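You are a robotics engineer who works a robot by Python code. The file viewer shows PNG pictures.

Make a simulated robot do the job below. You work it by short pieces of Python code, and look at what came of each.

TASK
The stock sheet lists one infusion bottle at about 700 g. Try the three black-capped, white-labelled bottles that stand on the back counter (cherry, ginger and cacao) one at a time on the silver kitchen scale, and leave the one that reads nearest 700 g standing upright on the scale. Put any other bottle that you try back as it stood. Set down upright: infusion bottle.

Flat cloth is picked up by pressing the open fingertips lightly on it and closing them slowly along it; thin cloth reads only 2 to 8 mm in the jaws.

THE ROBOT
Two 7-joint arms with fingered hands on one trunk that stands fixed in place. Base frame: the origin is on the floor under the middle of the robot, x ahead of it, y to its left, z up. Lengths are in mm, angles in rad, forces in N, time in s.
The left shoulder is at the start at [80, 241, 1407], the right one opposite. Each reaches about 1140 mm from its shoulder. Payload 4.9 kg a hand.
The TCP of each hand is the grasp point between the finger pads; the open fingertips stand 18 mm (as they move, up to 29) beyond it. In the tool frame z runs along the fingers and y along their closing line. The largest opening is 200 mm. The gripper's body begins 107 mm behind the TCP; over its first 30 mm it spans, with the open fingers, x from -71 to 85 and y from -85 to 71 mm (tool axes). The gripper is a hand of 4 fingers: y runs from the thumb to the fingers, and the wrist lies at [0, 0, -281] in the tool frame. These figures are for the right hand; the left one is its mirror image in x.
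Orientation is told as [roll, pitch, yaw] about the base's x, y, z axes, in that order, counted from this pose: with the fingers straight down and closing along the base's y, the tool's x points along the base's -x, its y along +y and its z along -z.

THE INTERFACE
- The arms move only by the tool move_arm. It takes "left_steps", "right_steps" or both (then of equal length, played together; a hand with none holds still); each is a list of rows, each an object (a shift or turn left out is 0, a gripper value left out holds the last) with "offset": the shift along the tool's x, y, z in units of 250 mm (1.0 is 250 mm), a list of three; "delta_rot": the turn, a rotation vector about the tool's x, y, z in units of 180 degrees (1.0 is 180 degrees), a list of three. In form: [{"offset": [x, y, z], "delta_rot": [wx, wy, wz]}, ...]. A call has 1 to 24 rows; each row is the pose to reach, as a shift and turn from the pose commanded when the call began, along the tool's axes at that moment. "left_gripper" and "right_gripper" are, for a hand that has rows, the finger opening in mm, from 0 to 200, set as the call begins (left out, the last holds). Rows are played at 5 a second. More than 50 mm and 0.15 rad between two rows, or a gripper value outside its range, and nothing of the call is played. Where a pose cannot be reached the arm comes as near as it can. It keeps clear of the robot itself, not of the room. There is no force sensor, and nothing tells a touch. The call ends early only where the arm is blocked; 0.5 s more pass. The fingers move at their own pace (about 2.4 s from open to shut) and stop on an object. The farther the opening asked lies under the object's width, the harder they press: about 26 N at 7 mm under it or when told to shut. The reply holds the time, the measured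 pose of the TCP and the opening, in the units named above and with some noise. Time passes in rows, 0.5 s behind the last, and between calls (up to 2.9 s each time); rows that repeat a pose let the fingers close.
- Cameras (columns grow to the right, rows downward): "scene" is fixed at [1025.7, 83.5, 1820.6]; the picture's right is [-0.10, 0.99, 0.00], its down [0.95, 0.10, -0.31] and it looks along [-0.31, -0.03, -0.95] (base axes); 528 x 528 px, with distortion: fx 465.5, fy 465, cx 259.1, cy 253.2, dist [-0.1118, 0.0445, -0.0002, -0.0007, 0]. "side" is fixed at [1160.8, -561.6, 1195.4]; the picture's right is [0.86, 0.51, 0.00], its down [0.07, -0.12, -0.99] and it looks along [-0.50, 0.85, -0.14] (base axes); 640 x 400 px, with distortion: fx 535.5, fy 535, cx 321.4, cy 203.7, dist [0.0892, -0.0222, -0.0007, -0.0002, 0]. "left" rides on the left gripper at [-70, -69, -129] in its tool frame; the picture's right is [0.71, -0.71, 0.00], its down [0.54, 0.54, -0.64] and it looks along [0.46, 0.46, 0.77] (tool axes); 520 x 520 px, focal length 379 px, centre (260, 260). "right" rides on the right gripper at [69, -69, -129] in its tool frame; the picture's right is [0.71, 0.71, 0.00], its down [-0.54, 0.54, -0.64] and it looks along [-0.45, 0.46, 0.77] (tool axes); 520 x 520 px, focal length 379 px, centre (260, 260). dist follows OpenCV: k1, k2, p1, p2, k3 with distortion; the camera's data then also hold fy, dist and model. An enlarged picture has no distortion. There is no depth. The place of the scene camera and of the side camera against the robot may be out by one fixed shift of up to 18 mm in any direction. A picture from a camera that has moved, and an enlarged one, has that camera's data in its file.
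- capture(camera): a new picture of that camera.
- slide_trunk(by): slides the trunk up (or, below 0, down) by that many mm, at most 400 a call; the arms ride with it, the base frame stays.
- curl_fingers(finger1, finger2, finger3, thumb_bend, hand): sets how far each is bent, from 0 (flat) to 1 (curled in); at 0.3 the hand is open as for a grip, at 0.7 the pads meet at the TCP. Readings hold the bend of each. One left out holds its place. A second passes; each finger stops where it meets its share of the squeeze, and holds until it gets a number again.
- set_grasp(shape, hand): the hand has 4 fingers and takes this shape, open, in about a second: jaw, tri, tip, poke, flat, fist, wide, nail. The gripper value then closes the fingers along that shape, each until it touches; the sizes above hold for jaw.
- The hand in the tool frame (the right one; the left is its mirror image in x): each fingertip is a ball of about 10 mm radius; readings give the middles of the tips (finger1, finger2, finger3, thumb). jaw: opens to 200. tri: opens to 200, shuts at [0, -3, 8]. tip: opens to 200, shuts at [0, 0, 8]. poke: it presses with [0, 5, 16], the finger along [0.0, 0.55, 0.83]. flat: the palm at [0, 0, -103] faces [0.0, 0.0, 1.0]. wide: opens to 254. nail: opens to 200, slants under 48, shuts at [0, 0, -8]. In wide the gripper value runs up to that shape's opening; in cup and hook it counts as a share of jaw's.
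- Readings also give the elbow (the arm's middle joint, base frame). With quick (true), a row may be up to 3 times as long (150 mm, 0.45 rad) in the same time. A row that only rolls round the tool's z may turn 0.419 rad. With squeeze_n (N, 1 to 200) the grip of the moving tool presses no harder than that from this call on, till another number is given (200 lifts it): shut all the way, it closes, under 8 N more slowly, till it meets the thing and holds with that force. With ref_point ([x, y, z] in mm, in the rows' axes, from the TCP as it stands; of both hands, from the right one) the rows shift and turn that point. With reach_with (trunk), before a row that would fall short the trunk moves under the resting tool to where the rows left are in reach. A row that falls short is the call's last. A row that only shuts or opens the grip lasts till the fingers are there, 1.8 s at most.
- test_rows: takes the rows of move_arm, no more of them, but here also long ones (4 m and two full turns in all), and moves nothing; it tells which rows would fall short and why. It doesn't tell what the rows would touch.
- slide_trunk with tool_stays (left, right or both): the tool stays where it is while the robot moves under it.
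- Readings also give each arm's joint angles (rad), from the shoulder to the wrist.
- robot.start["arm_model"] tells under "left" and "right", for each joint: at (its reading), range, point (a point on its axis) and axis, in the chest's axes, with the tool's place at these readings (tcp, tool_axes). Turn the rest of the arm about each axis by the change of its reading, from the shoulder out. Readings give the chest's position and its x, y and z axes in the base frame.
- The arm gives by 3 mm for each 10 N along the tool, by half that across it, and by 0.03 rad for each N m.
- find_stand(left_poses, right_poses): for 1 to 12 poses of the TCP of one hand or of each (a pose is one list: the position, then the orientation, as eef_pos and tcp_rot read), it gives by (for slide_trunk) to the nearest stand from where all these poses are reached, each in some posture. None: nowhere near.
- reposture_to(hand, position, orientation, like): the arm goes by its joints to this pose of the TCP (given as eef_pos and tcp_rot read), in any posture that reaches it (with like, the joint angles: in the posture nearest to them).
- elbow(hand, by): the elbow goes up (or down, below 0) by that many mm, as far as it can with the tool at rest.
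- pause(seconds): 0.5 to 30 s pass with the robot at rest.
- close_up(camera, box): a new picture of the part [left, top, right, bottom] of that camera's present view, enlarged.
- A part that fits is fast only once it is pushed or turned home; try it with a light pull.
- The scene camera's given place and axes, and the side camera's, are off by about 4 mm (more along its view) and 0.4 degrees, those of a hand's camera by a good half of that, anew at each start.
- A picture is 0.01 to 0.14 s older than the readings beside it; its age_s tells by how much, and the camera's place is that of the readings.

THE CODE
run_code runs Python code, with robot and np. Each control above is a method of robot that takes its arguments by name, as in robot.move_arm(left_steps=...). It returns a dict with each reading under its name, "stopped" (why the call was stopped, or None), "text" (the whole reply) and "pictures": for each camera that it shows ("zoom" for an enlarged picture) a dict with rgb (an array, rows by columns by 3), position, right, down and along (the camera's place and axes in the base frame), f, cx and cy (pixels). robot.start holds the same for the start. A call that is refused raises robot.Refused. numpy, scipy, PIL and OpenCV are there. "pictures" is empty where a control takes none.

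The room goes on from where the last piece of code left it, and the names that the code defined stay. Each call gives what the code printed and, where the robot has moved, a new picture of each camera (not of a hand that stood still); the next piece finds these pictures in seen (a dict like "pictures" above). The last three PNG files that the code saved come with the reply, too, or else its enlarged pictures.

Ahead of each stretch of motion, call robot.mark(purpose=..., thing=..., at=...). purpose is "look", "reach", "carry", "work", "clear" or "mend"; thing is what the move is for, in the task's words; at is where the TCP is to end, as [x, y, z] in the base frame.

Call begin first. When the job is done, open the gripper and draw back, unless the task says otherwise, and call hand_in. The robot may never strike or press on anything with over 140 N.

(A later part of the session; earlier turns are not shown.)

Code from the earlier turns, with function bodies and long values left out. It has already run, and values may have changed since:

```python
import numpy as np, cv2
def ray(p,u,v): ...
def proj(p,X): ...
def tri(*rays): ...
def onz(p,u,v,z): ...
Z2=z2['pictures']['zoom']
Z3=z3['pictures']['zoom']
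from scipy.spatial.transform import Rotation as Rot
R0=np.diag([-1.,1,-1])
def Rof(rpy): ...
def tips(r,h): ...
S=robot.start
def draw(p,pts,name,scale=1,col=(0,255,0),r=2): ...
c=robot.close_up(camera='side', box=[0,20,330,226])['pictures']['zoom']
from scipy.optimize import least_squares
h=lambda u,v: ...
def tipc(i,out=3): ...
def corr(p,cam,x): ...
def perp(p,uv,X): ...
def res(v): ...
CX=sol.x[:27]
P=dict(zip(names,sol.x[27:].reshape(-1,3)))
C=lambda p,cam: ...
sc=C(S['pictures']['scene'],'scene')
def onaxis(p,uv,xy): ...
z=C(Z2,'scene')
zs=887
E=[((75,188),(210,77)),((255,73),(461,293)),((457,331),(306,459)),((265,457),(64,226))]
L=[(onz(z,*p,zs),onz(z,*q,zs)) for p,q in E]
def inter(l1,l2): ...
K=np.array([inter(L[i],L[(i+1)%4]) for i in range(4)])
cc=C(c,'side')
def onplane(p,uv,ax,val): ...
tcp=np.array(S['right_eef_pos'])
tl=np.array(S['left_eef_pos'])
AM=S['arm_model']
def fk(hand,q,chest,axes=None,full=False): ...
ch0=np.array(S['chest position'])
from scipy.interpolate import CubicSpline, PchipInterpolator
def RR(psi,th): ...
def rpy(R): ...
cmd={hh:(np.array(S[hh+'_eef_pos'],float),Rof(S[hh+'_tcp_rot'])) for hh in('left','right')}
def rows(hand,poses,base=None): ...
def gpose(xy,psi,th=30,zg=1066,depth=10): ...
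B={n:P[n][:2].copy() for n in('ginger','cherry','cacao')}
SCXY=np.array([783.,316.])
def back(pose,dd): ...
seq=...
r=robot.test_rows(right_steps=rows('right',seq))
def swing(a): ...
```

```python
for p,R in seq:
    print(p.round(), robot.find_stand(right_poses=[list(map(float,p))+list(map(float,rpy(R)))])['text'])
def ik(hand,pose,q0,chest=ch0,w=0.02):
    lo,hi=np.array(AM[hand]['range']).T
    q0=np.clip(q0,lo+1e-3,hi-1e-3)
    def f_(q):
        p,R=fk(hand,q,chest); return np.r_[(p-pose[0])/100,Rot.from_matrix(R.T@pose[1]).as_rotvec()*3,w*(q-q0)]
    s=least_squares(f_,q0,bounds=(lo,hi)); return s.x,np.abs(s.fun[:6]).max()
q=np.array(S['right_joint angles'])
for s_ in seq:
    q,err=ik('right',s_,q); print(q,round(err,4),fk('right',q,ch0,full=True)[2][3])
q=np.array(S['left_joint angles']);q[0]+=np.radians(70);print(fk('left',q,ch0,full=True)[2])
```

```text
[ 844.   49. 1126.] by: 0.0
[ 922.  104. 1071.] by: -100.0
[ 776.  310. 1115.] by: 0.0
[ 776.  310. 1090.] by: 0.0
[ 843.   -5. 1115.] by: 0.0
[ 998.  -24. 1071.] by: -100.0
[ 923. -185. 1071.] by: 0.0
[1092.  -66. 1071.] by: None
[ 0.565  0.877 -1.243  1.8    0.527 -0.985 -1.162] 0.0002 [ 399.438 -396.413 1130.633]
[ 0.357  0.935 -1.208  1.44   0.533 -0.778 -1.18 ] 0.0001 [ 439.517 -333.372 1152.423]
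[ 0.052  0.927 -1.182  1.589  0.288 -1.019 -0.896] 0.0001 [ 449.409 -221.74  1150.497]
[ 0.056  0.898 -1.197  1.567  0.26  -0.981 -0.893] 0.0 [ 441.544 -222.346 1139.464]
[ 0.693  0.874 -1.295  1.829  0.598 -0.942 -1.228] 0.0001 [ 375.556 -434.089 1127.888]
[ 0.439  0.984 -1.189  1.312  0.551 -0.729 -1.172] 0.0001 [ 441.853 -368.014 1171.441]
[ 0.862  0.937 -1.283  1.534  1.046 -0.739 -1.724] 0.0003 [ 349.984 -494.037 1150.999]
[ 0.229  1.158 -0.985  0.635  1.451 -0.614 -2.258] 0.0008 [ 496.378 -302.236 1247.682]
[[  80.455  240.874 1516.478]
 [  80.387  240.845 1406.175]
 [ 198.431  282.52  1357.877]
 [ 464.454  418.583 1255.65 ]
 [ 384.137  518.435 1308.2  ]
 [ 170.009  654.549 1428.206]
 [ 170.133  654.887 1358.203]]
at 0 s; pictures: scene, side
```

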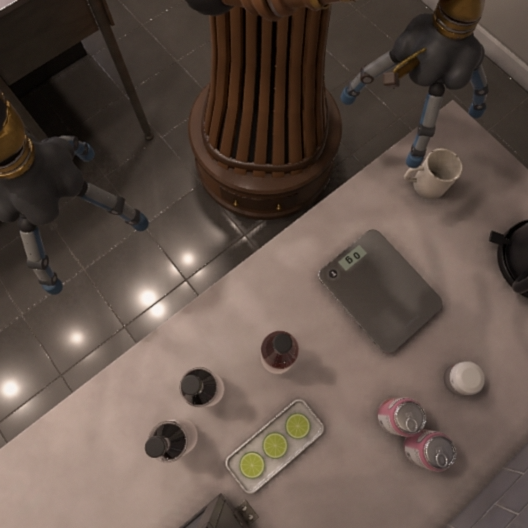

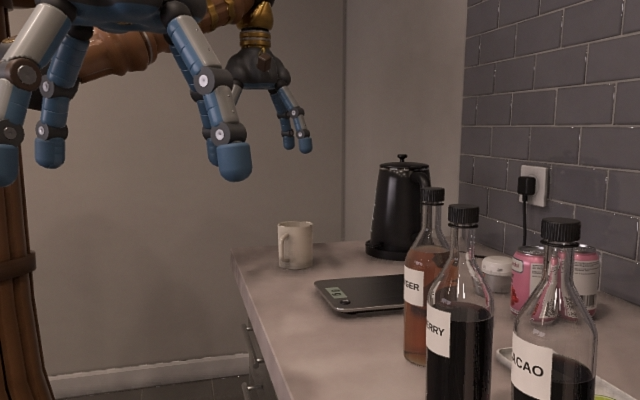

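```python
def path(hand,wps,n=None,vmax=40,wmax=0.13,ease=(1,1)):
    "smooth path through waypoints, eased at both ends"
    W=[cmd[hand]]+list(wps)
    ps=np.array([w[0] for w in W]); Rb=W[0][1]
    rv=np.array([Rot.from_matrix(Rb.T@w[1]).as_rotvec() for w in W])
    seg=np.maximum(np.linalg.norm(np.diff(ps,axis=0),axis=1),np.linalg.norm(np.diff(rv,axis=0),axis=1)*vmax/wmax)+1e-6
    s=np.r_[0,np.cumsum(seg)]
    fp=PchipInterpolator(s,ps); fr=PchipInterpolator(s,rv)
    def make(n):
        t=(np.arange(n)+.5)/n
        v=np.ones(n)
        if ease[0]: v=np.minimum(v,np.sin(np.minimum(t/0.3,1)*np.pi/2))
        if ease[1]: v=np.minimum(v,np.sin(np.minimum((1-t)/0.35,1)*np.pi/2))
        u=np.cumsum(v)/v.sum()*s[-1]
        return [(fp(x),Rb@Rot.from_rotvec(fr(x)).as_matrix()) for x in u]
    if n: return make(n)
    for n in range(2,80):
        o=[W[0]]+make(n)
        if max(np.linalg.norm(o[i+1][0]-o[i][0]) for i in range(n))<=vmax and max(Rot.from_matrix(o[i][1].T@o[i+1][1]).magnitude() for i in range(n))<=wmax: return o[1:]
last=S
def show(r,hand='right'):
    p=np.array(r[hand+'_eef_pos']);R=Rof(r[hand+'_tcp_rot'])
    print('t',r['t'],'stopped',r['stopped'],'pos',p,'err',(p-cmd[hand][0]).round(1),'roterr',Rot.from_matrix(R@cmd[hand][1].T).as_rotvec().round(3),'open',r[hand+'_opening'])
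    print(' tips',r[hand+'_fingertips'],'bend',r[hand+'_bend'],'q',r[hand+'_joint angles'],'elbow',r[hand+'_elbow'],'chest',r['chest position'])
def go(right=None,left=None,**kw):
    global last
    a_={}
    if right: a_['right_steps']=rows('right',right)
    if left: a_['left_steps']=rows('left',left)
    r=robot.move_arm(**a_,**kw)
    if right: cmd['right']=right[-1]
    if left: cmd['left']=left[-1]
    last=r; show(r)
    if r['stopped'] or 'short' in r['text']: print(r['text'])
    return r
G=gpose(B['ginger'],35)
robot.mark(purpose='reach',thing='ginger bottle',at=list(map(float,G[0])))
r=robot.set_grasp(shape='tip',hand='right'); last=r; print(r['text'])
```

```text
t: 0.9
left_eef_pos: [506.4, 296.0, 1146.1]
left_tcp_rot: [0.001, 0.002, 0.0]
left_opening: 199.9
left_shape: jaw
left_bend: [0.3, 0.3, 0.3, 0.3]
left_fingertips: [[-109.6, -0.3, 8.1], [0.1, 110.4, 8.2], [110.3, 0.5, 7.7], [-0.3, -110.6, 7.9]]
left_joint angles: [-0.883, 1.201, 1.299, 2.309, -1.459, -2.012, 0.223]
left_elbow: [378.8, -58.6, 1255.1]
right_eef_pos: [777.5, -237.3, 1157.5]
right_tcp_rot: [0.002, 0.003, 0.0]
right_opening: 200.0
right_shape: tip
right_bend: [0.0, 0.3, 0.0, 0.3]
right_fingertips: [[143.8, -0.1, -11.3], [0.1, 109.2, 8.6], [-144.7, -0.7, -11.1], [-0.8, -110.1, 7.3]]
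right_joint angles: [0.593, 1.232, -1.052, 1.478, 1.14, -2.018, -0.876]
right_elbow: [452.8, -453.6, 1277.0]
trunk travel left (down, up): [-425.0, 415.0]
chest position: [7.5, -1.9, 1406.0]
chest axes: [[1.0, 0.0, -0.005], [0.0, 1.0, 0.0014], [0.005, -0.0014, 1.0]]
at 1 s; pictures: scene, side
```

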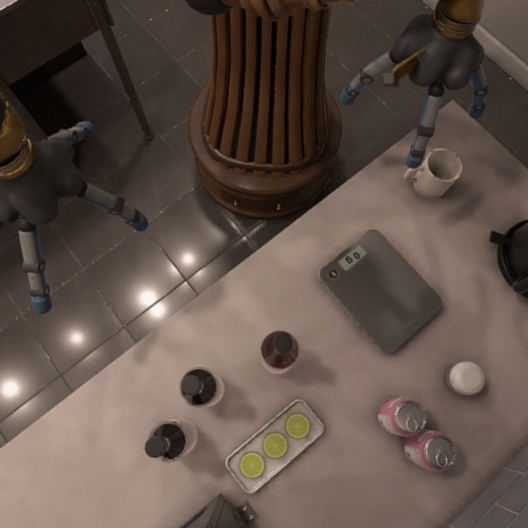

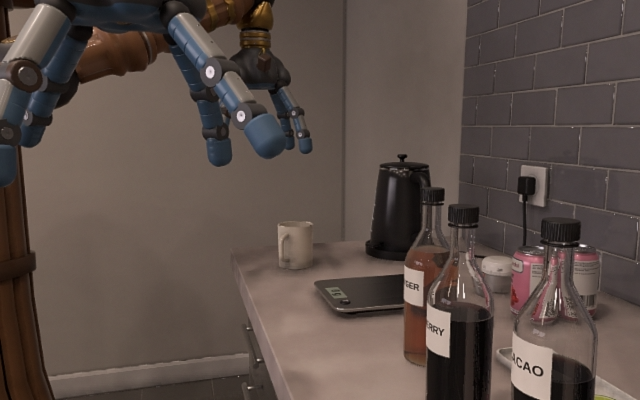

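```python
G=gpose(B['ginger'],35)
pr=path('right',[back(G,130),back(G,60)],vmax=42)
n=max(len(pr),16)
pr=path('right',[back(G,130),back(G,60)],n=n)
pl=path('left',[swing(a_) for a_ in range(10,71,10)],n=n)
for pp,hh in((pr,'right'),(pl,'left')):
    o=[cmd[hh]]+pp
    print(hh,n,[round(np.linalg.norm(o[i+1][0]-o[i][0])) for i in range(n)],max(Rot.from_matrix(o[i][1].T@o[i+1][1]).magnitude() for i in range(n)))
t_=robot.test_rows(right_steps=rows('right',pr),left_steps=rows('left',pl));print(t_['text'])
if t_['text'].startswith('every row'):
    r=go(right=pr,left=pl,right_gripper=66)
```

```text
right 21 [3, 9, 15, 19, 22, 23, 22, 22, 21, 20, 20, 19, 19, 18, 18, 17, 19, 20, 16, 10, 3] 0.12943539081015598
left 21 [4, 12, 19, 25, 29, 32, 33, 33, 33, 33, 33, 32, 33, 33, 32, 30, 27, 22, 17, 10, 4] 0.07608071650563449
every row is in reach
left fingertips at the last pose, as now bent (base frame): [[210.0, 765.0, 1139.0], [69.0, 699.0, 1139.0], [135.0, 558.0, 1139.0], [276.0, 624.0, 1139.0]]
right fingertips at the last pose, as now bent (base frame): [[812.0, 27.0, 983.0], [822.0, 168.0, 1098.0], [930.0, 110.0, 1232.0], [948.0, -12.0, 1098.0]]
t 6.3 stopped None pos [ 879.2   73.9 1102.2] err [-0.   0.2  1.2] roterr [-0.003  0.    -0.004] open 66.4
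 tips [[145.7, 0.0, -12.7], [0.5, 42.8, 7.7], [-140.0, 0.0, -8.8], [-0.2, -43.0, 7.9]] bend [0.0, 0.57, 0.0, 0.56] q [0.511, 0.969, -1.323, 1.667, 0.524, -0.866, -1.07] elbow [424.5, -388.0, 1162.7] chest [6.0, 2.0, 1407.5]
at 6 s; pictures: scene, right, left, side
```

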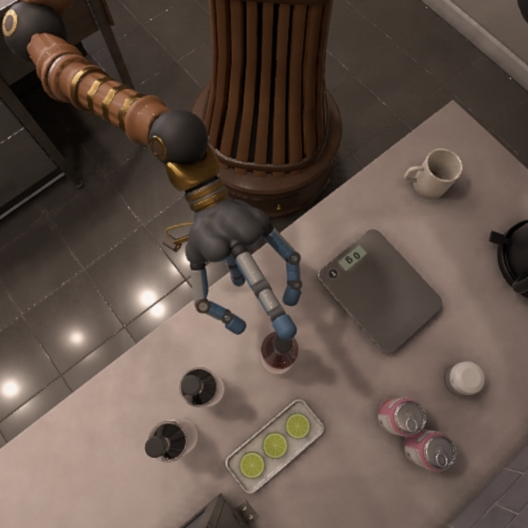

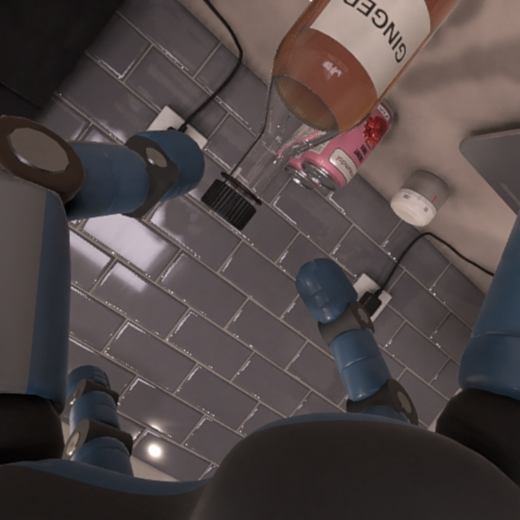

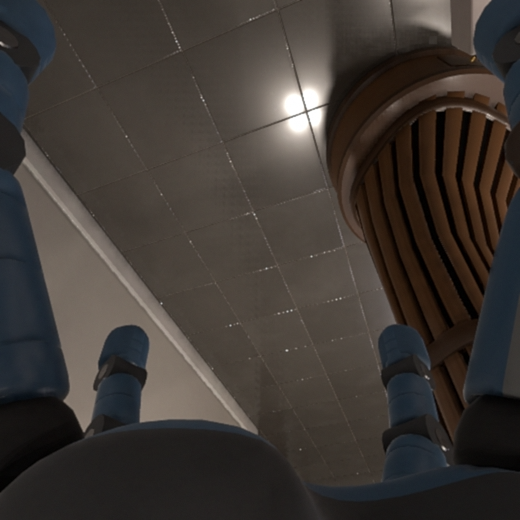

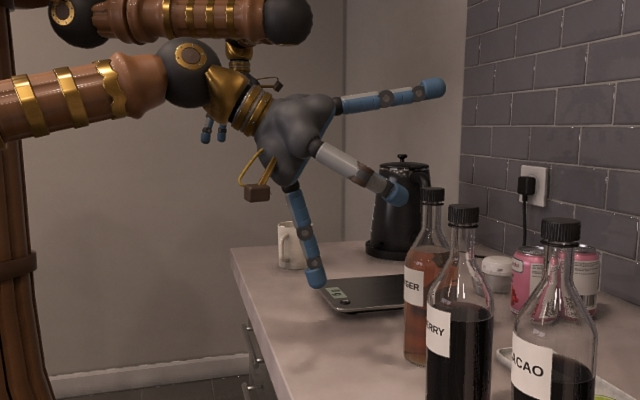

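```python
PROF=[(0,32),(135,33),(187,11.5),(210,11.5),(210,15),(232,15)]
def bottle_pts(xy,z0=868,n=40):
    return [np.array([xy[0]+r_*np.cos(t),xy[1]+r_*np.sin(t),z0+z_]) for z_,r_ in PROF for t in np.linspace(0,2*np.pi,n,endpoint=False)]
def zoom(cam,box): return robot.close_up(camera=cam,box=[int(v) for v in box])['pictures']['zoom']
hz=zoom('right',[150,30,400,280])
draw(hz,bottle_pts(B['ginger'])+list(tips(last,'right')),'a.png',2,r=1)
sz=C(zoom('scene',[170,210,330,370]),'scene'); draw(sz,list(tips(last,'right')),'b.png',2)
sz2=C(zoom('side',[230,70,490,300]),'side'); draw(sz2,list(tips(last,'right')),'c.png',2)
```

```text
at 6 s; pictures: a.png, b.png, c.png
```

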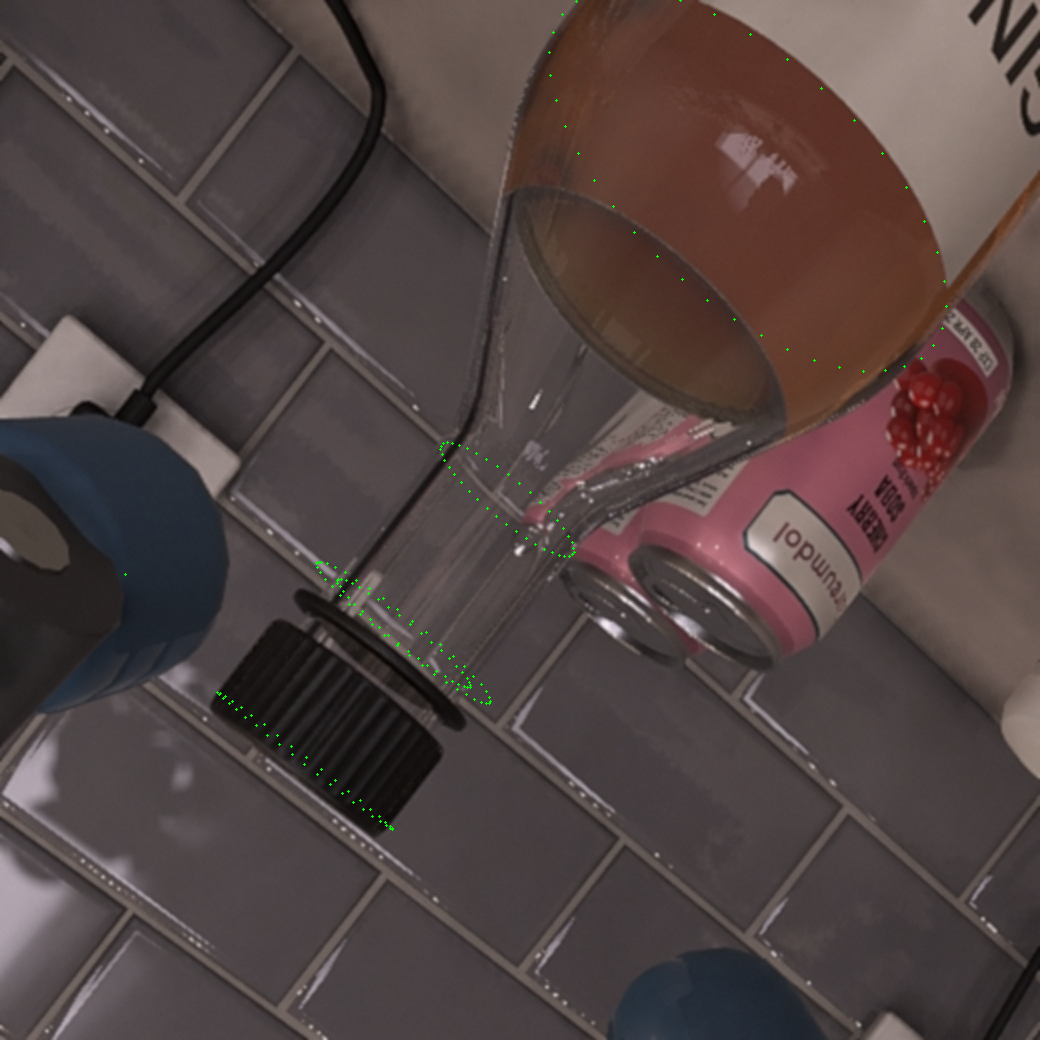

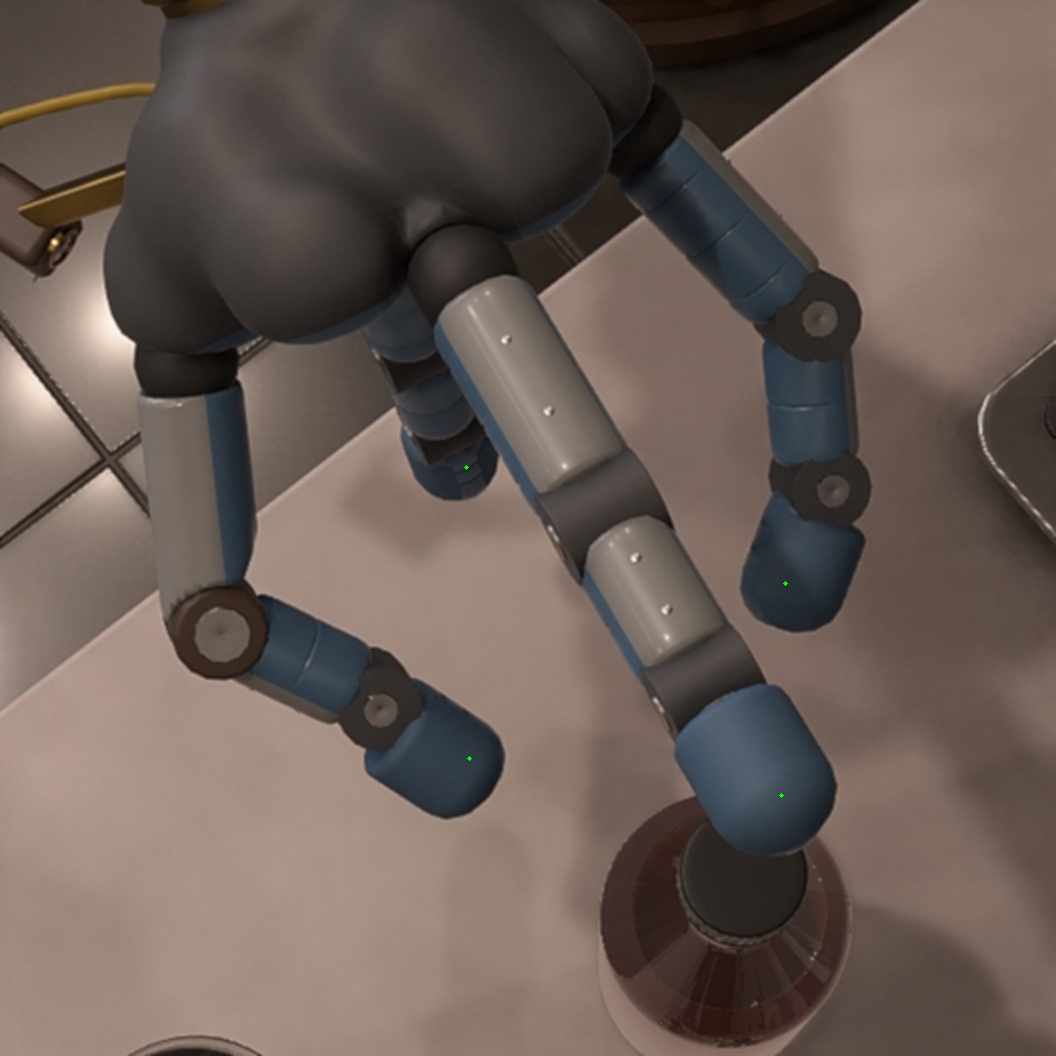

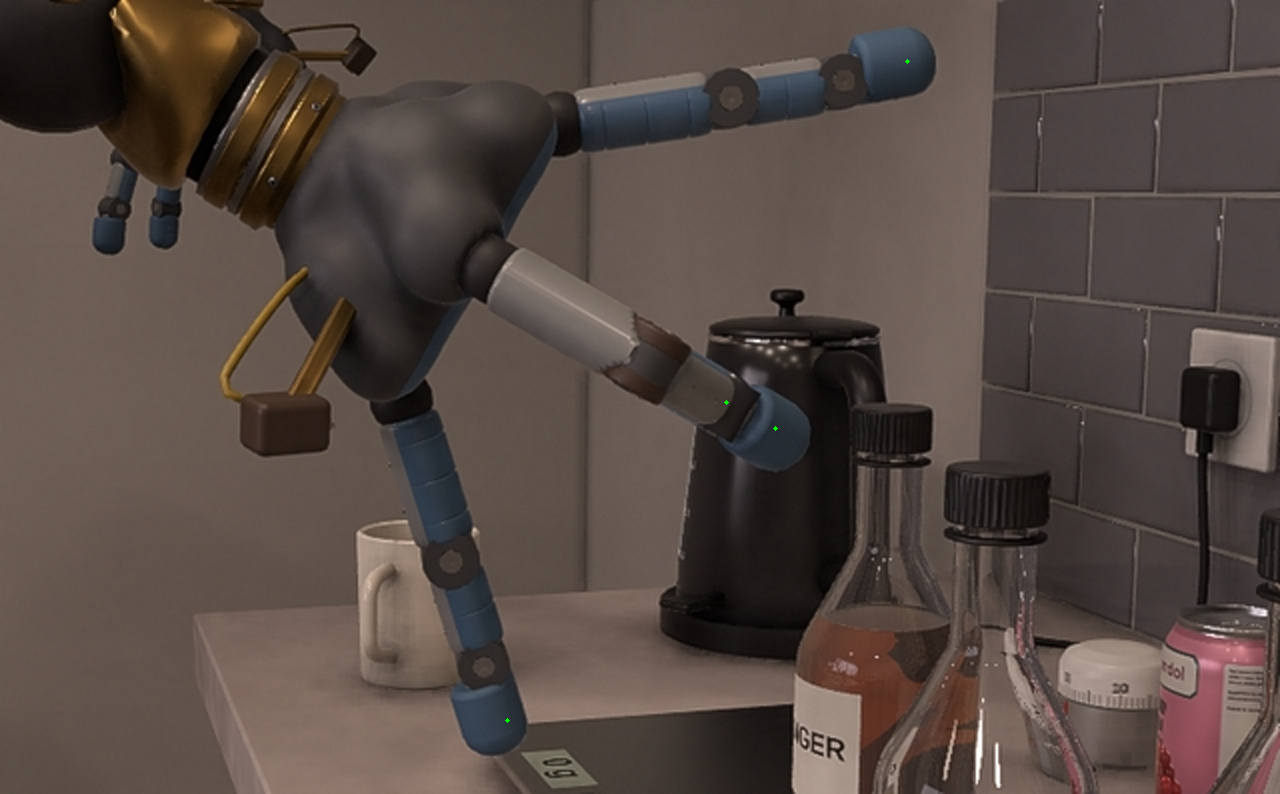

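```python
PROF=[(0,32),(135,33),(185,11.5),(215,11.5),(215,15),(233,15)]
ZG=1071; DEP=8
G=gpose(B['ginger'],35,zg=ZG,depth=DEP)
r=go(right=path('right',[G],n=5),right_gripper=54)
r=go(right=[G],right_gripper=0)
hz=zoom('right',[130,100,390,360])
draw(hz,bottle_pts(B['ginger'])+list(tips(last,'right')),'a.png',2,r=1)
sz=C(zoom('scene',[210,270,330,390]),'scene'); draw(sz,list(tips(last,'right')),'b.png',2)
sz2=C(zoom('side',[330,150,490,380]),'side'); draw(sz2,bottle_pts(B['ginger']),'c.png',2,r=1)
```

```text
t 7.8 stopped None pos [ 923.5  106.3 1075.5] err [0.3 1.8 0.5] roterr [-0.003  0.    -0.004] open 53.4
 tips [[144.0, 0.3, -11.3], [0.1, 36.5, 7.7], [-142.2, -0.8, -9.2], [0.4, -36.9, 8.4]] bend [0.0, 0.59, 0.0, 0.59] q [0.384, 0.997, -1.293, 1.459, 0.538, -0.761, -1.089] elbow [446.8, -343.3, 1175.8] chest [6.2, 2.4, 1407.5]
t 9.9 stopped None pos [ 923.9  106.7 1075.1] err [0.7 2.2 0.1] roterr [-0.002  0.001 -0.003] open 18.5
 tips [[131.2, -0.2, -0.8], [-0.2, 17.4, 8.0], [-131.7, -0.1, -1.7], [-0.2, -17.4, 6.7]] bend [0.15, 0.67, 0.15, 0.66] q [0.384, 0.997, -1.293, 1.457, 0.536, -0.761, -1.089] elbow [446.8, -343.3, 1175.8] chest [6.5, 2.5, 1407.5]
at 10 s; pictures: scene, right, side, a.png, b.png, c.png
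```

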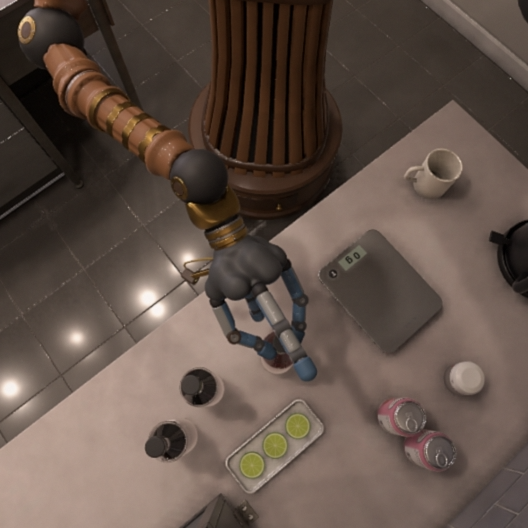

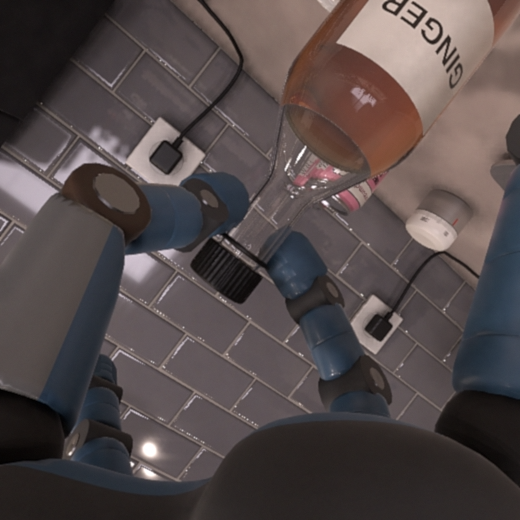

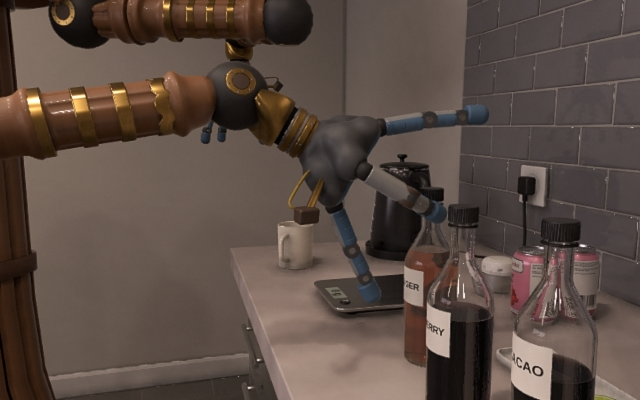

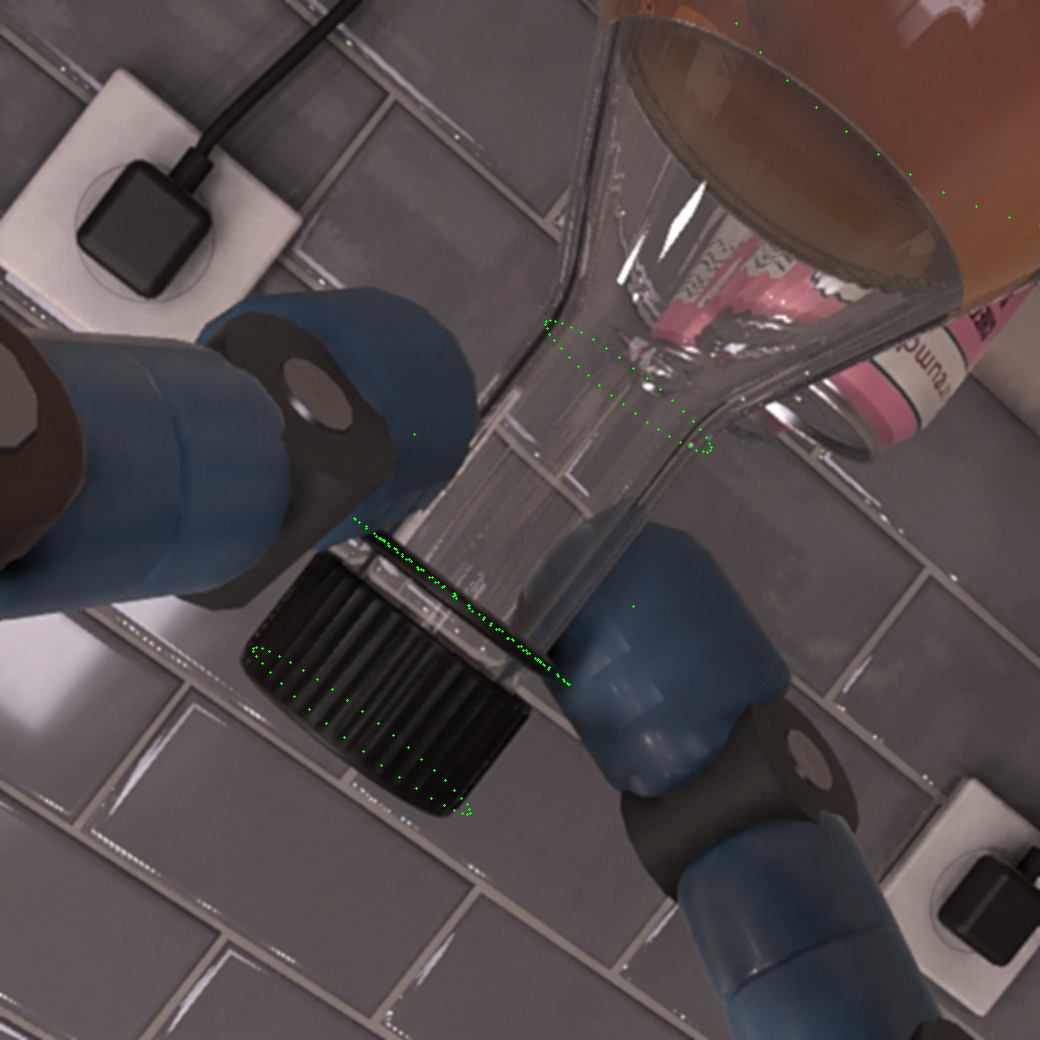

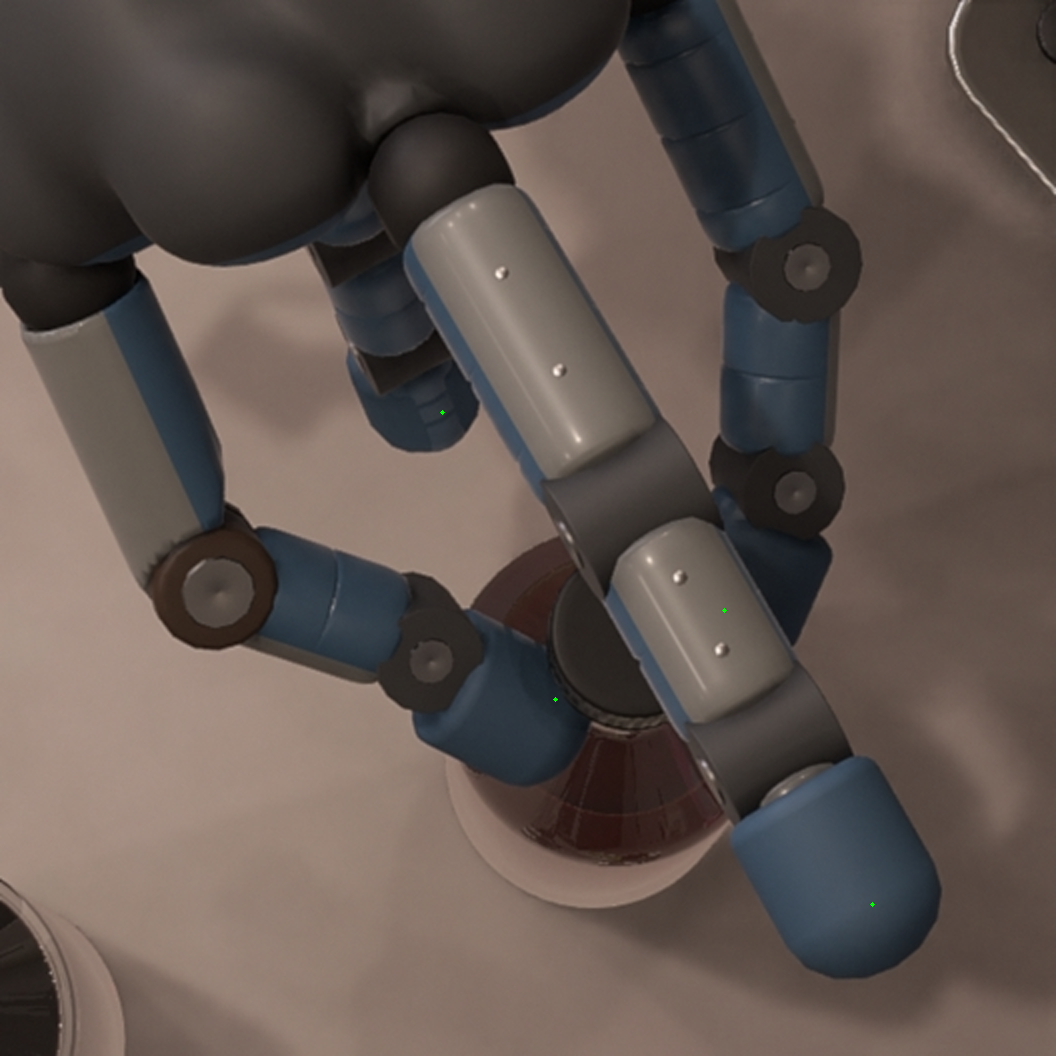

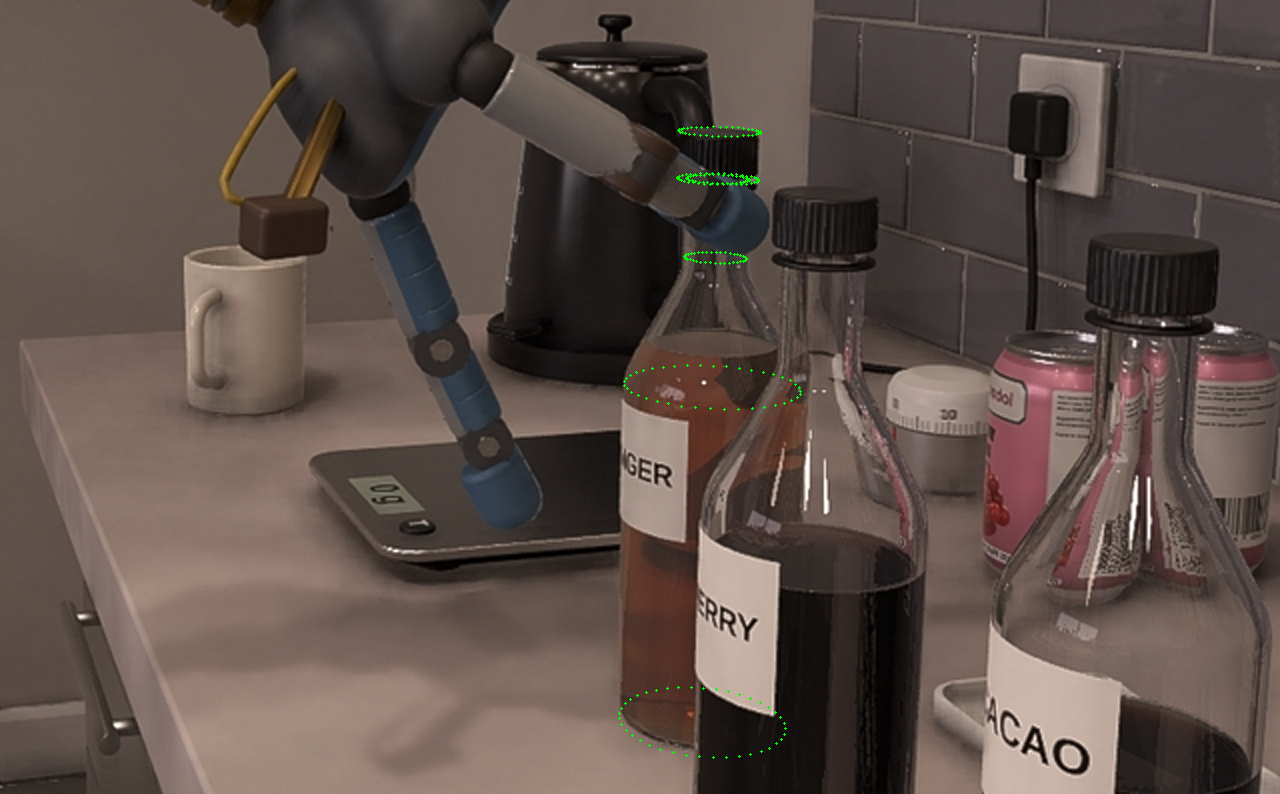

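```python
ZS=887; ZC=868
GS=gpose(SCXY,40,zg=ZG+ZS-ZC,depth=DEP)
robot.mark(purpose='carry',thing='ginger bottle',at=list(map(float,GS[0])))
def up(pose,dz): return pose[0]+np.array([0,0,dz]),pose[1]
r=go(right=path('right',[up(G,45)],n=6))
hz=zoom('right',[130,0,490,360])
draw(hz,bottle_pts(B['ginger'],868+45)+list(tips(last,'right')),'a.png',2,r=1)
sz2=C(zoom('side',[330,130,490,380]),'side'); draw(sz2,bottle_pts(B['ginger'],868+45),'c.png',2,r=1)
```

```text
t 11.5 stopped None pos [ 922.6  105.1 1121.4] err [-0.6  0.6  1.4] roterr [-0.003  0.004 -0.002] open 18.3
 tips [[116.0, -0.4, 7.0], [1.8, 18.1, 8.2], [-120.9, 0.1, 3.9], [0.0, -18.6, 7.8]] bend [0.26, 0.67, 0.22, 0.66] q [0.386, 1.045, -1.267, 1.508, 0.579, -0.831, -1.082] elbow [458.7, -353.3, 1192.9] chest [6.3, 2.6, 1407.9]
at 12 s; pictures: scene, right, side, a.png, c.png
```

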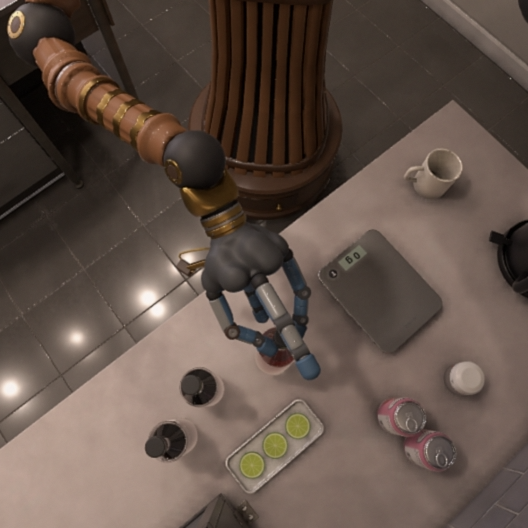

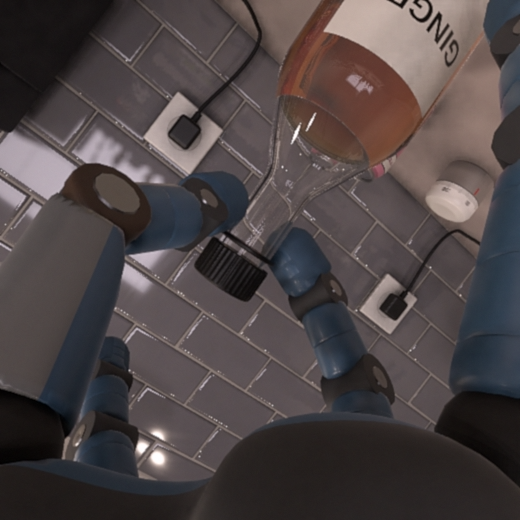

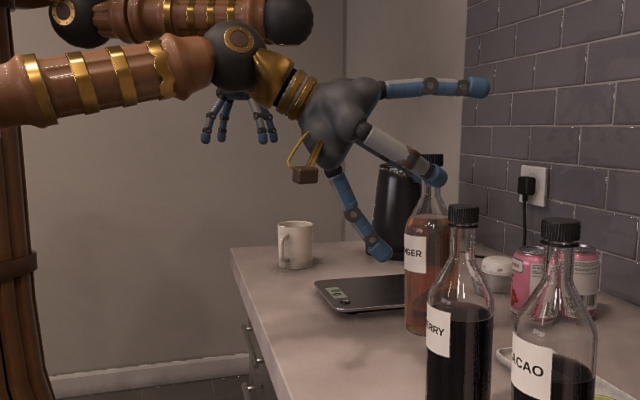

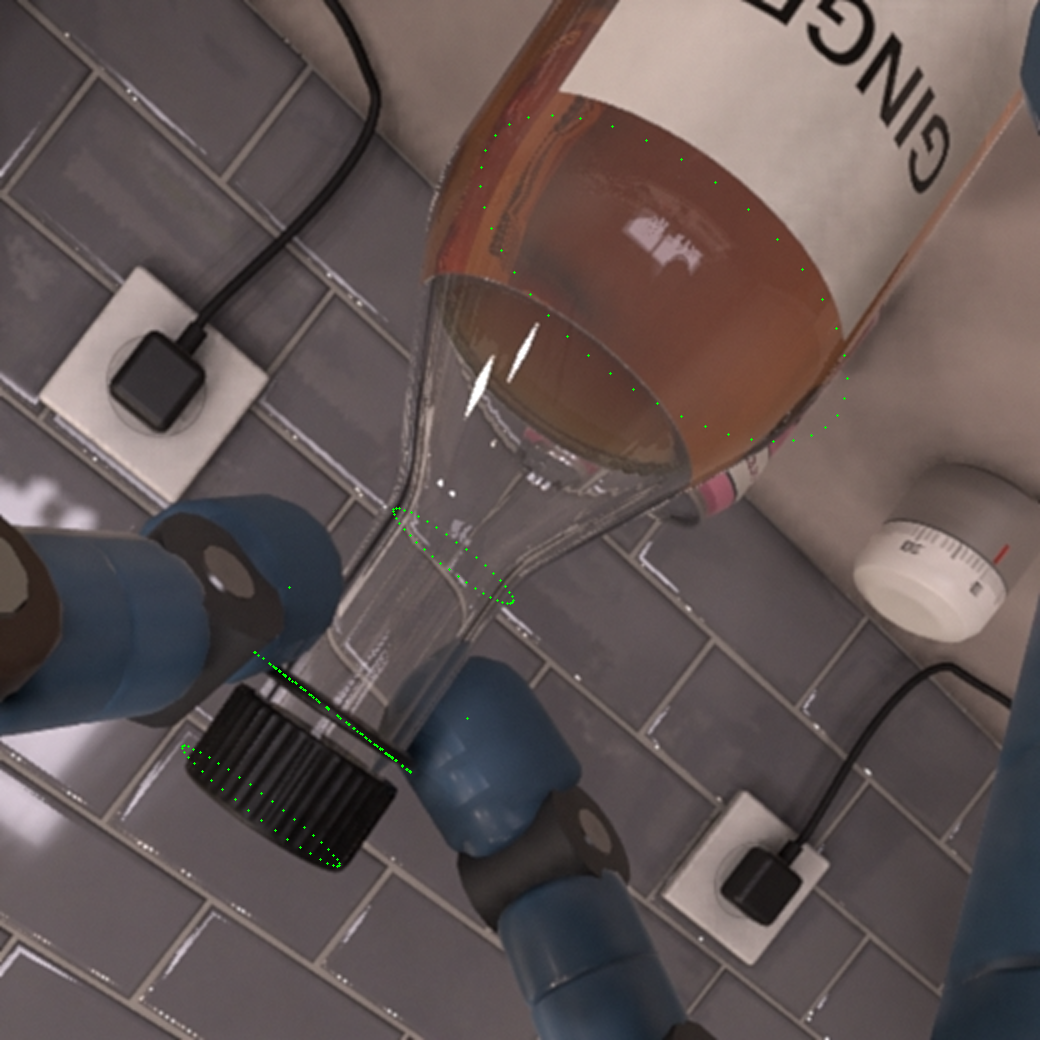

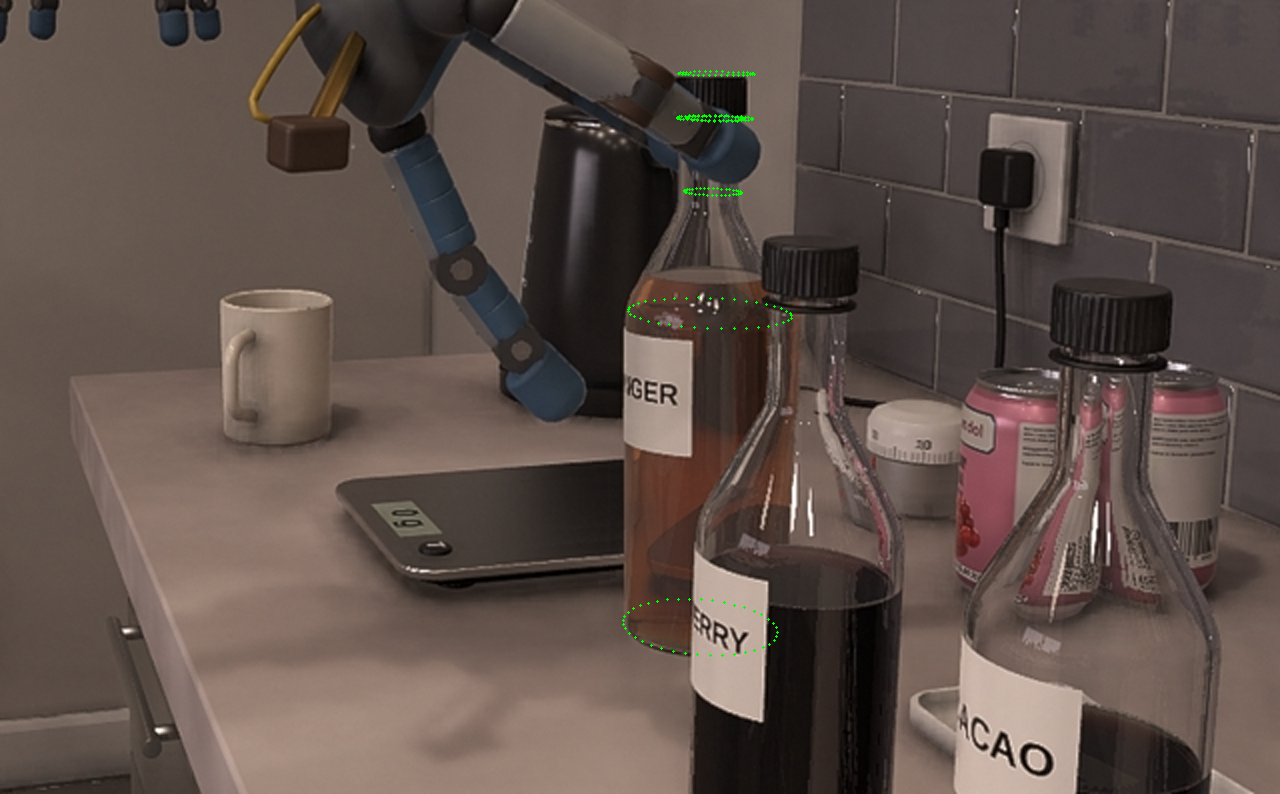

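```python
r=robot.capture(camera='side'); print(r['text'])
sz2=C(zoom('side',[330,130,490,380]),'side'); draw(sz2,list(tips(last,'right')),'c.png',2,r=2)
```

```text
taken
at 12 s; pictures: c.png
```

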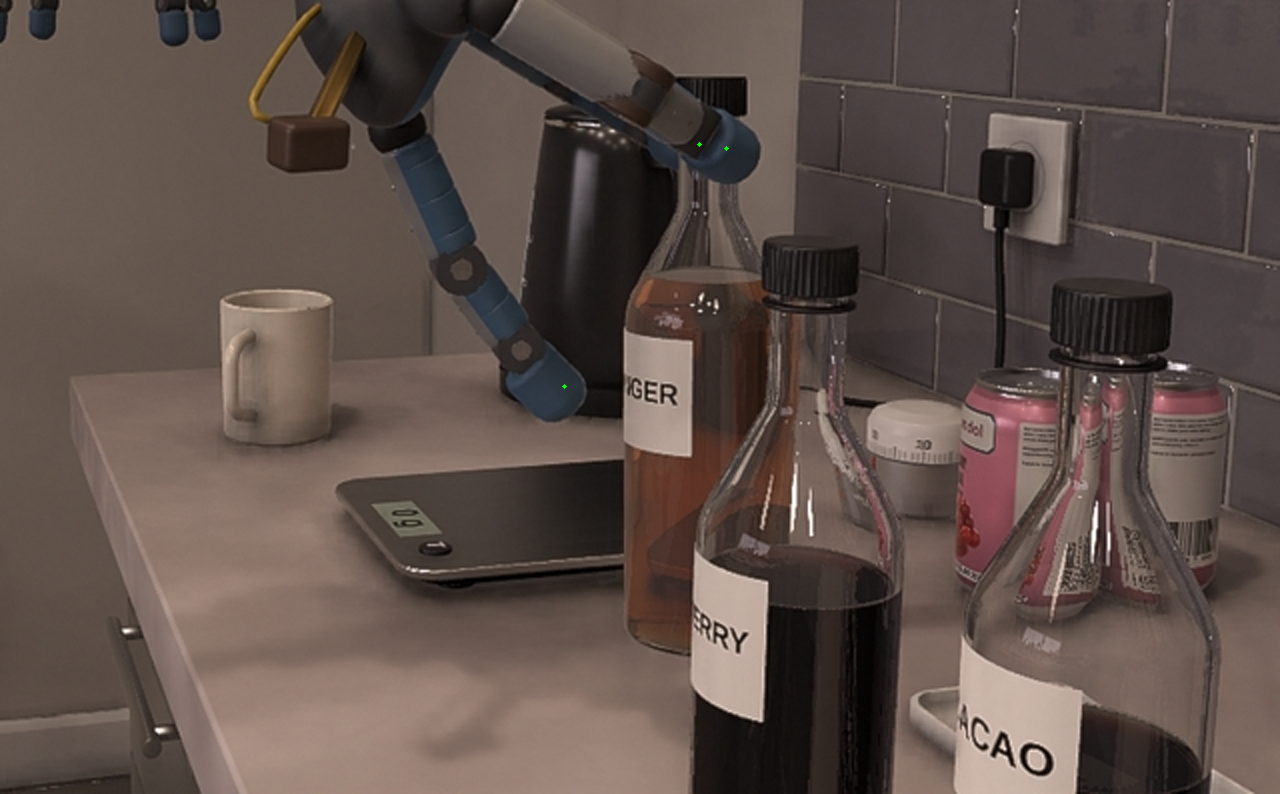

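```python
mid=gpose(SCXY+np.array([10,-14]),40,zg=ZG+45,depth=DEP)
pp=path('right',[mid,up(GS,10)],vmax=28)
print(len(pp),[p[0].round() for p in pp])
r=go(right=pp)
hz=zoom('right',[130,0,490,360])
draw(hz,bottle_pts(SCXY,ZS+10)+list(tips(last,'right')),'a.png',2,r=1)
sz2=C(zoom('side',[290,130,450,330]),'side'); draw(sz2,bottle_pts(SCXY,ZS+10),'c.png',2,r=1)
```

```text
14 [array([ 920.,  109., 1120.]), array([ 911.,  122., 1120.]), array([ 898.,  141., 1120.]), array([ 883.,  162., 1120.]), array([ 868.,  184., 1120.]), array([ 854.,  204., 1120.]), array([ 840.,  223., 1120.]), array([ 827.,  242., 1120.]), array([ 814.,  260., 1120.]), array([ 802.,  277., 1120.]), array([ 792.,  292., 1120.]), array([ 784.,  303., 1117.]), array([ 779.,  309., 1107.]), array([ 778.,  312., 1104.])]
t 14.8 stopped None pos [ 778.7  311.8 1103.8] err [ 1.   0.3 -0.2] roterr [-0.002 -0.004 -0.002] open 18.2
 tips [[115.7, 0.8, 7.4], [-0.9, 18.6, 7.7], [-120.9, 0.1, 3.9], [-0.3, -17.8, 7.0]] bend [0.26, 0.67, 0.22, 0.66] q [0.086, 0.976, -1.278, 1.595, 0.286, -0.991, -0.808] elbow [458.6, -233.2, 1168.4] chest [7.3, 2.8, 1406.7]
at 15 s; pictures: scene, right, side, a.png, c.png
```

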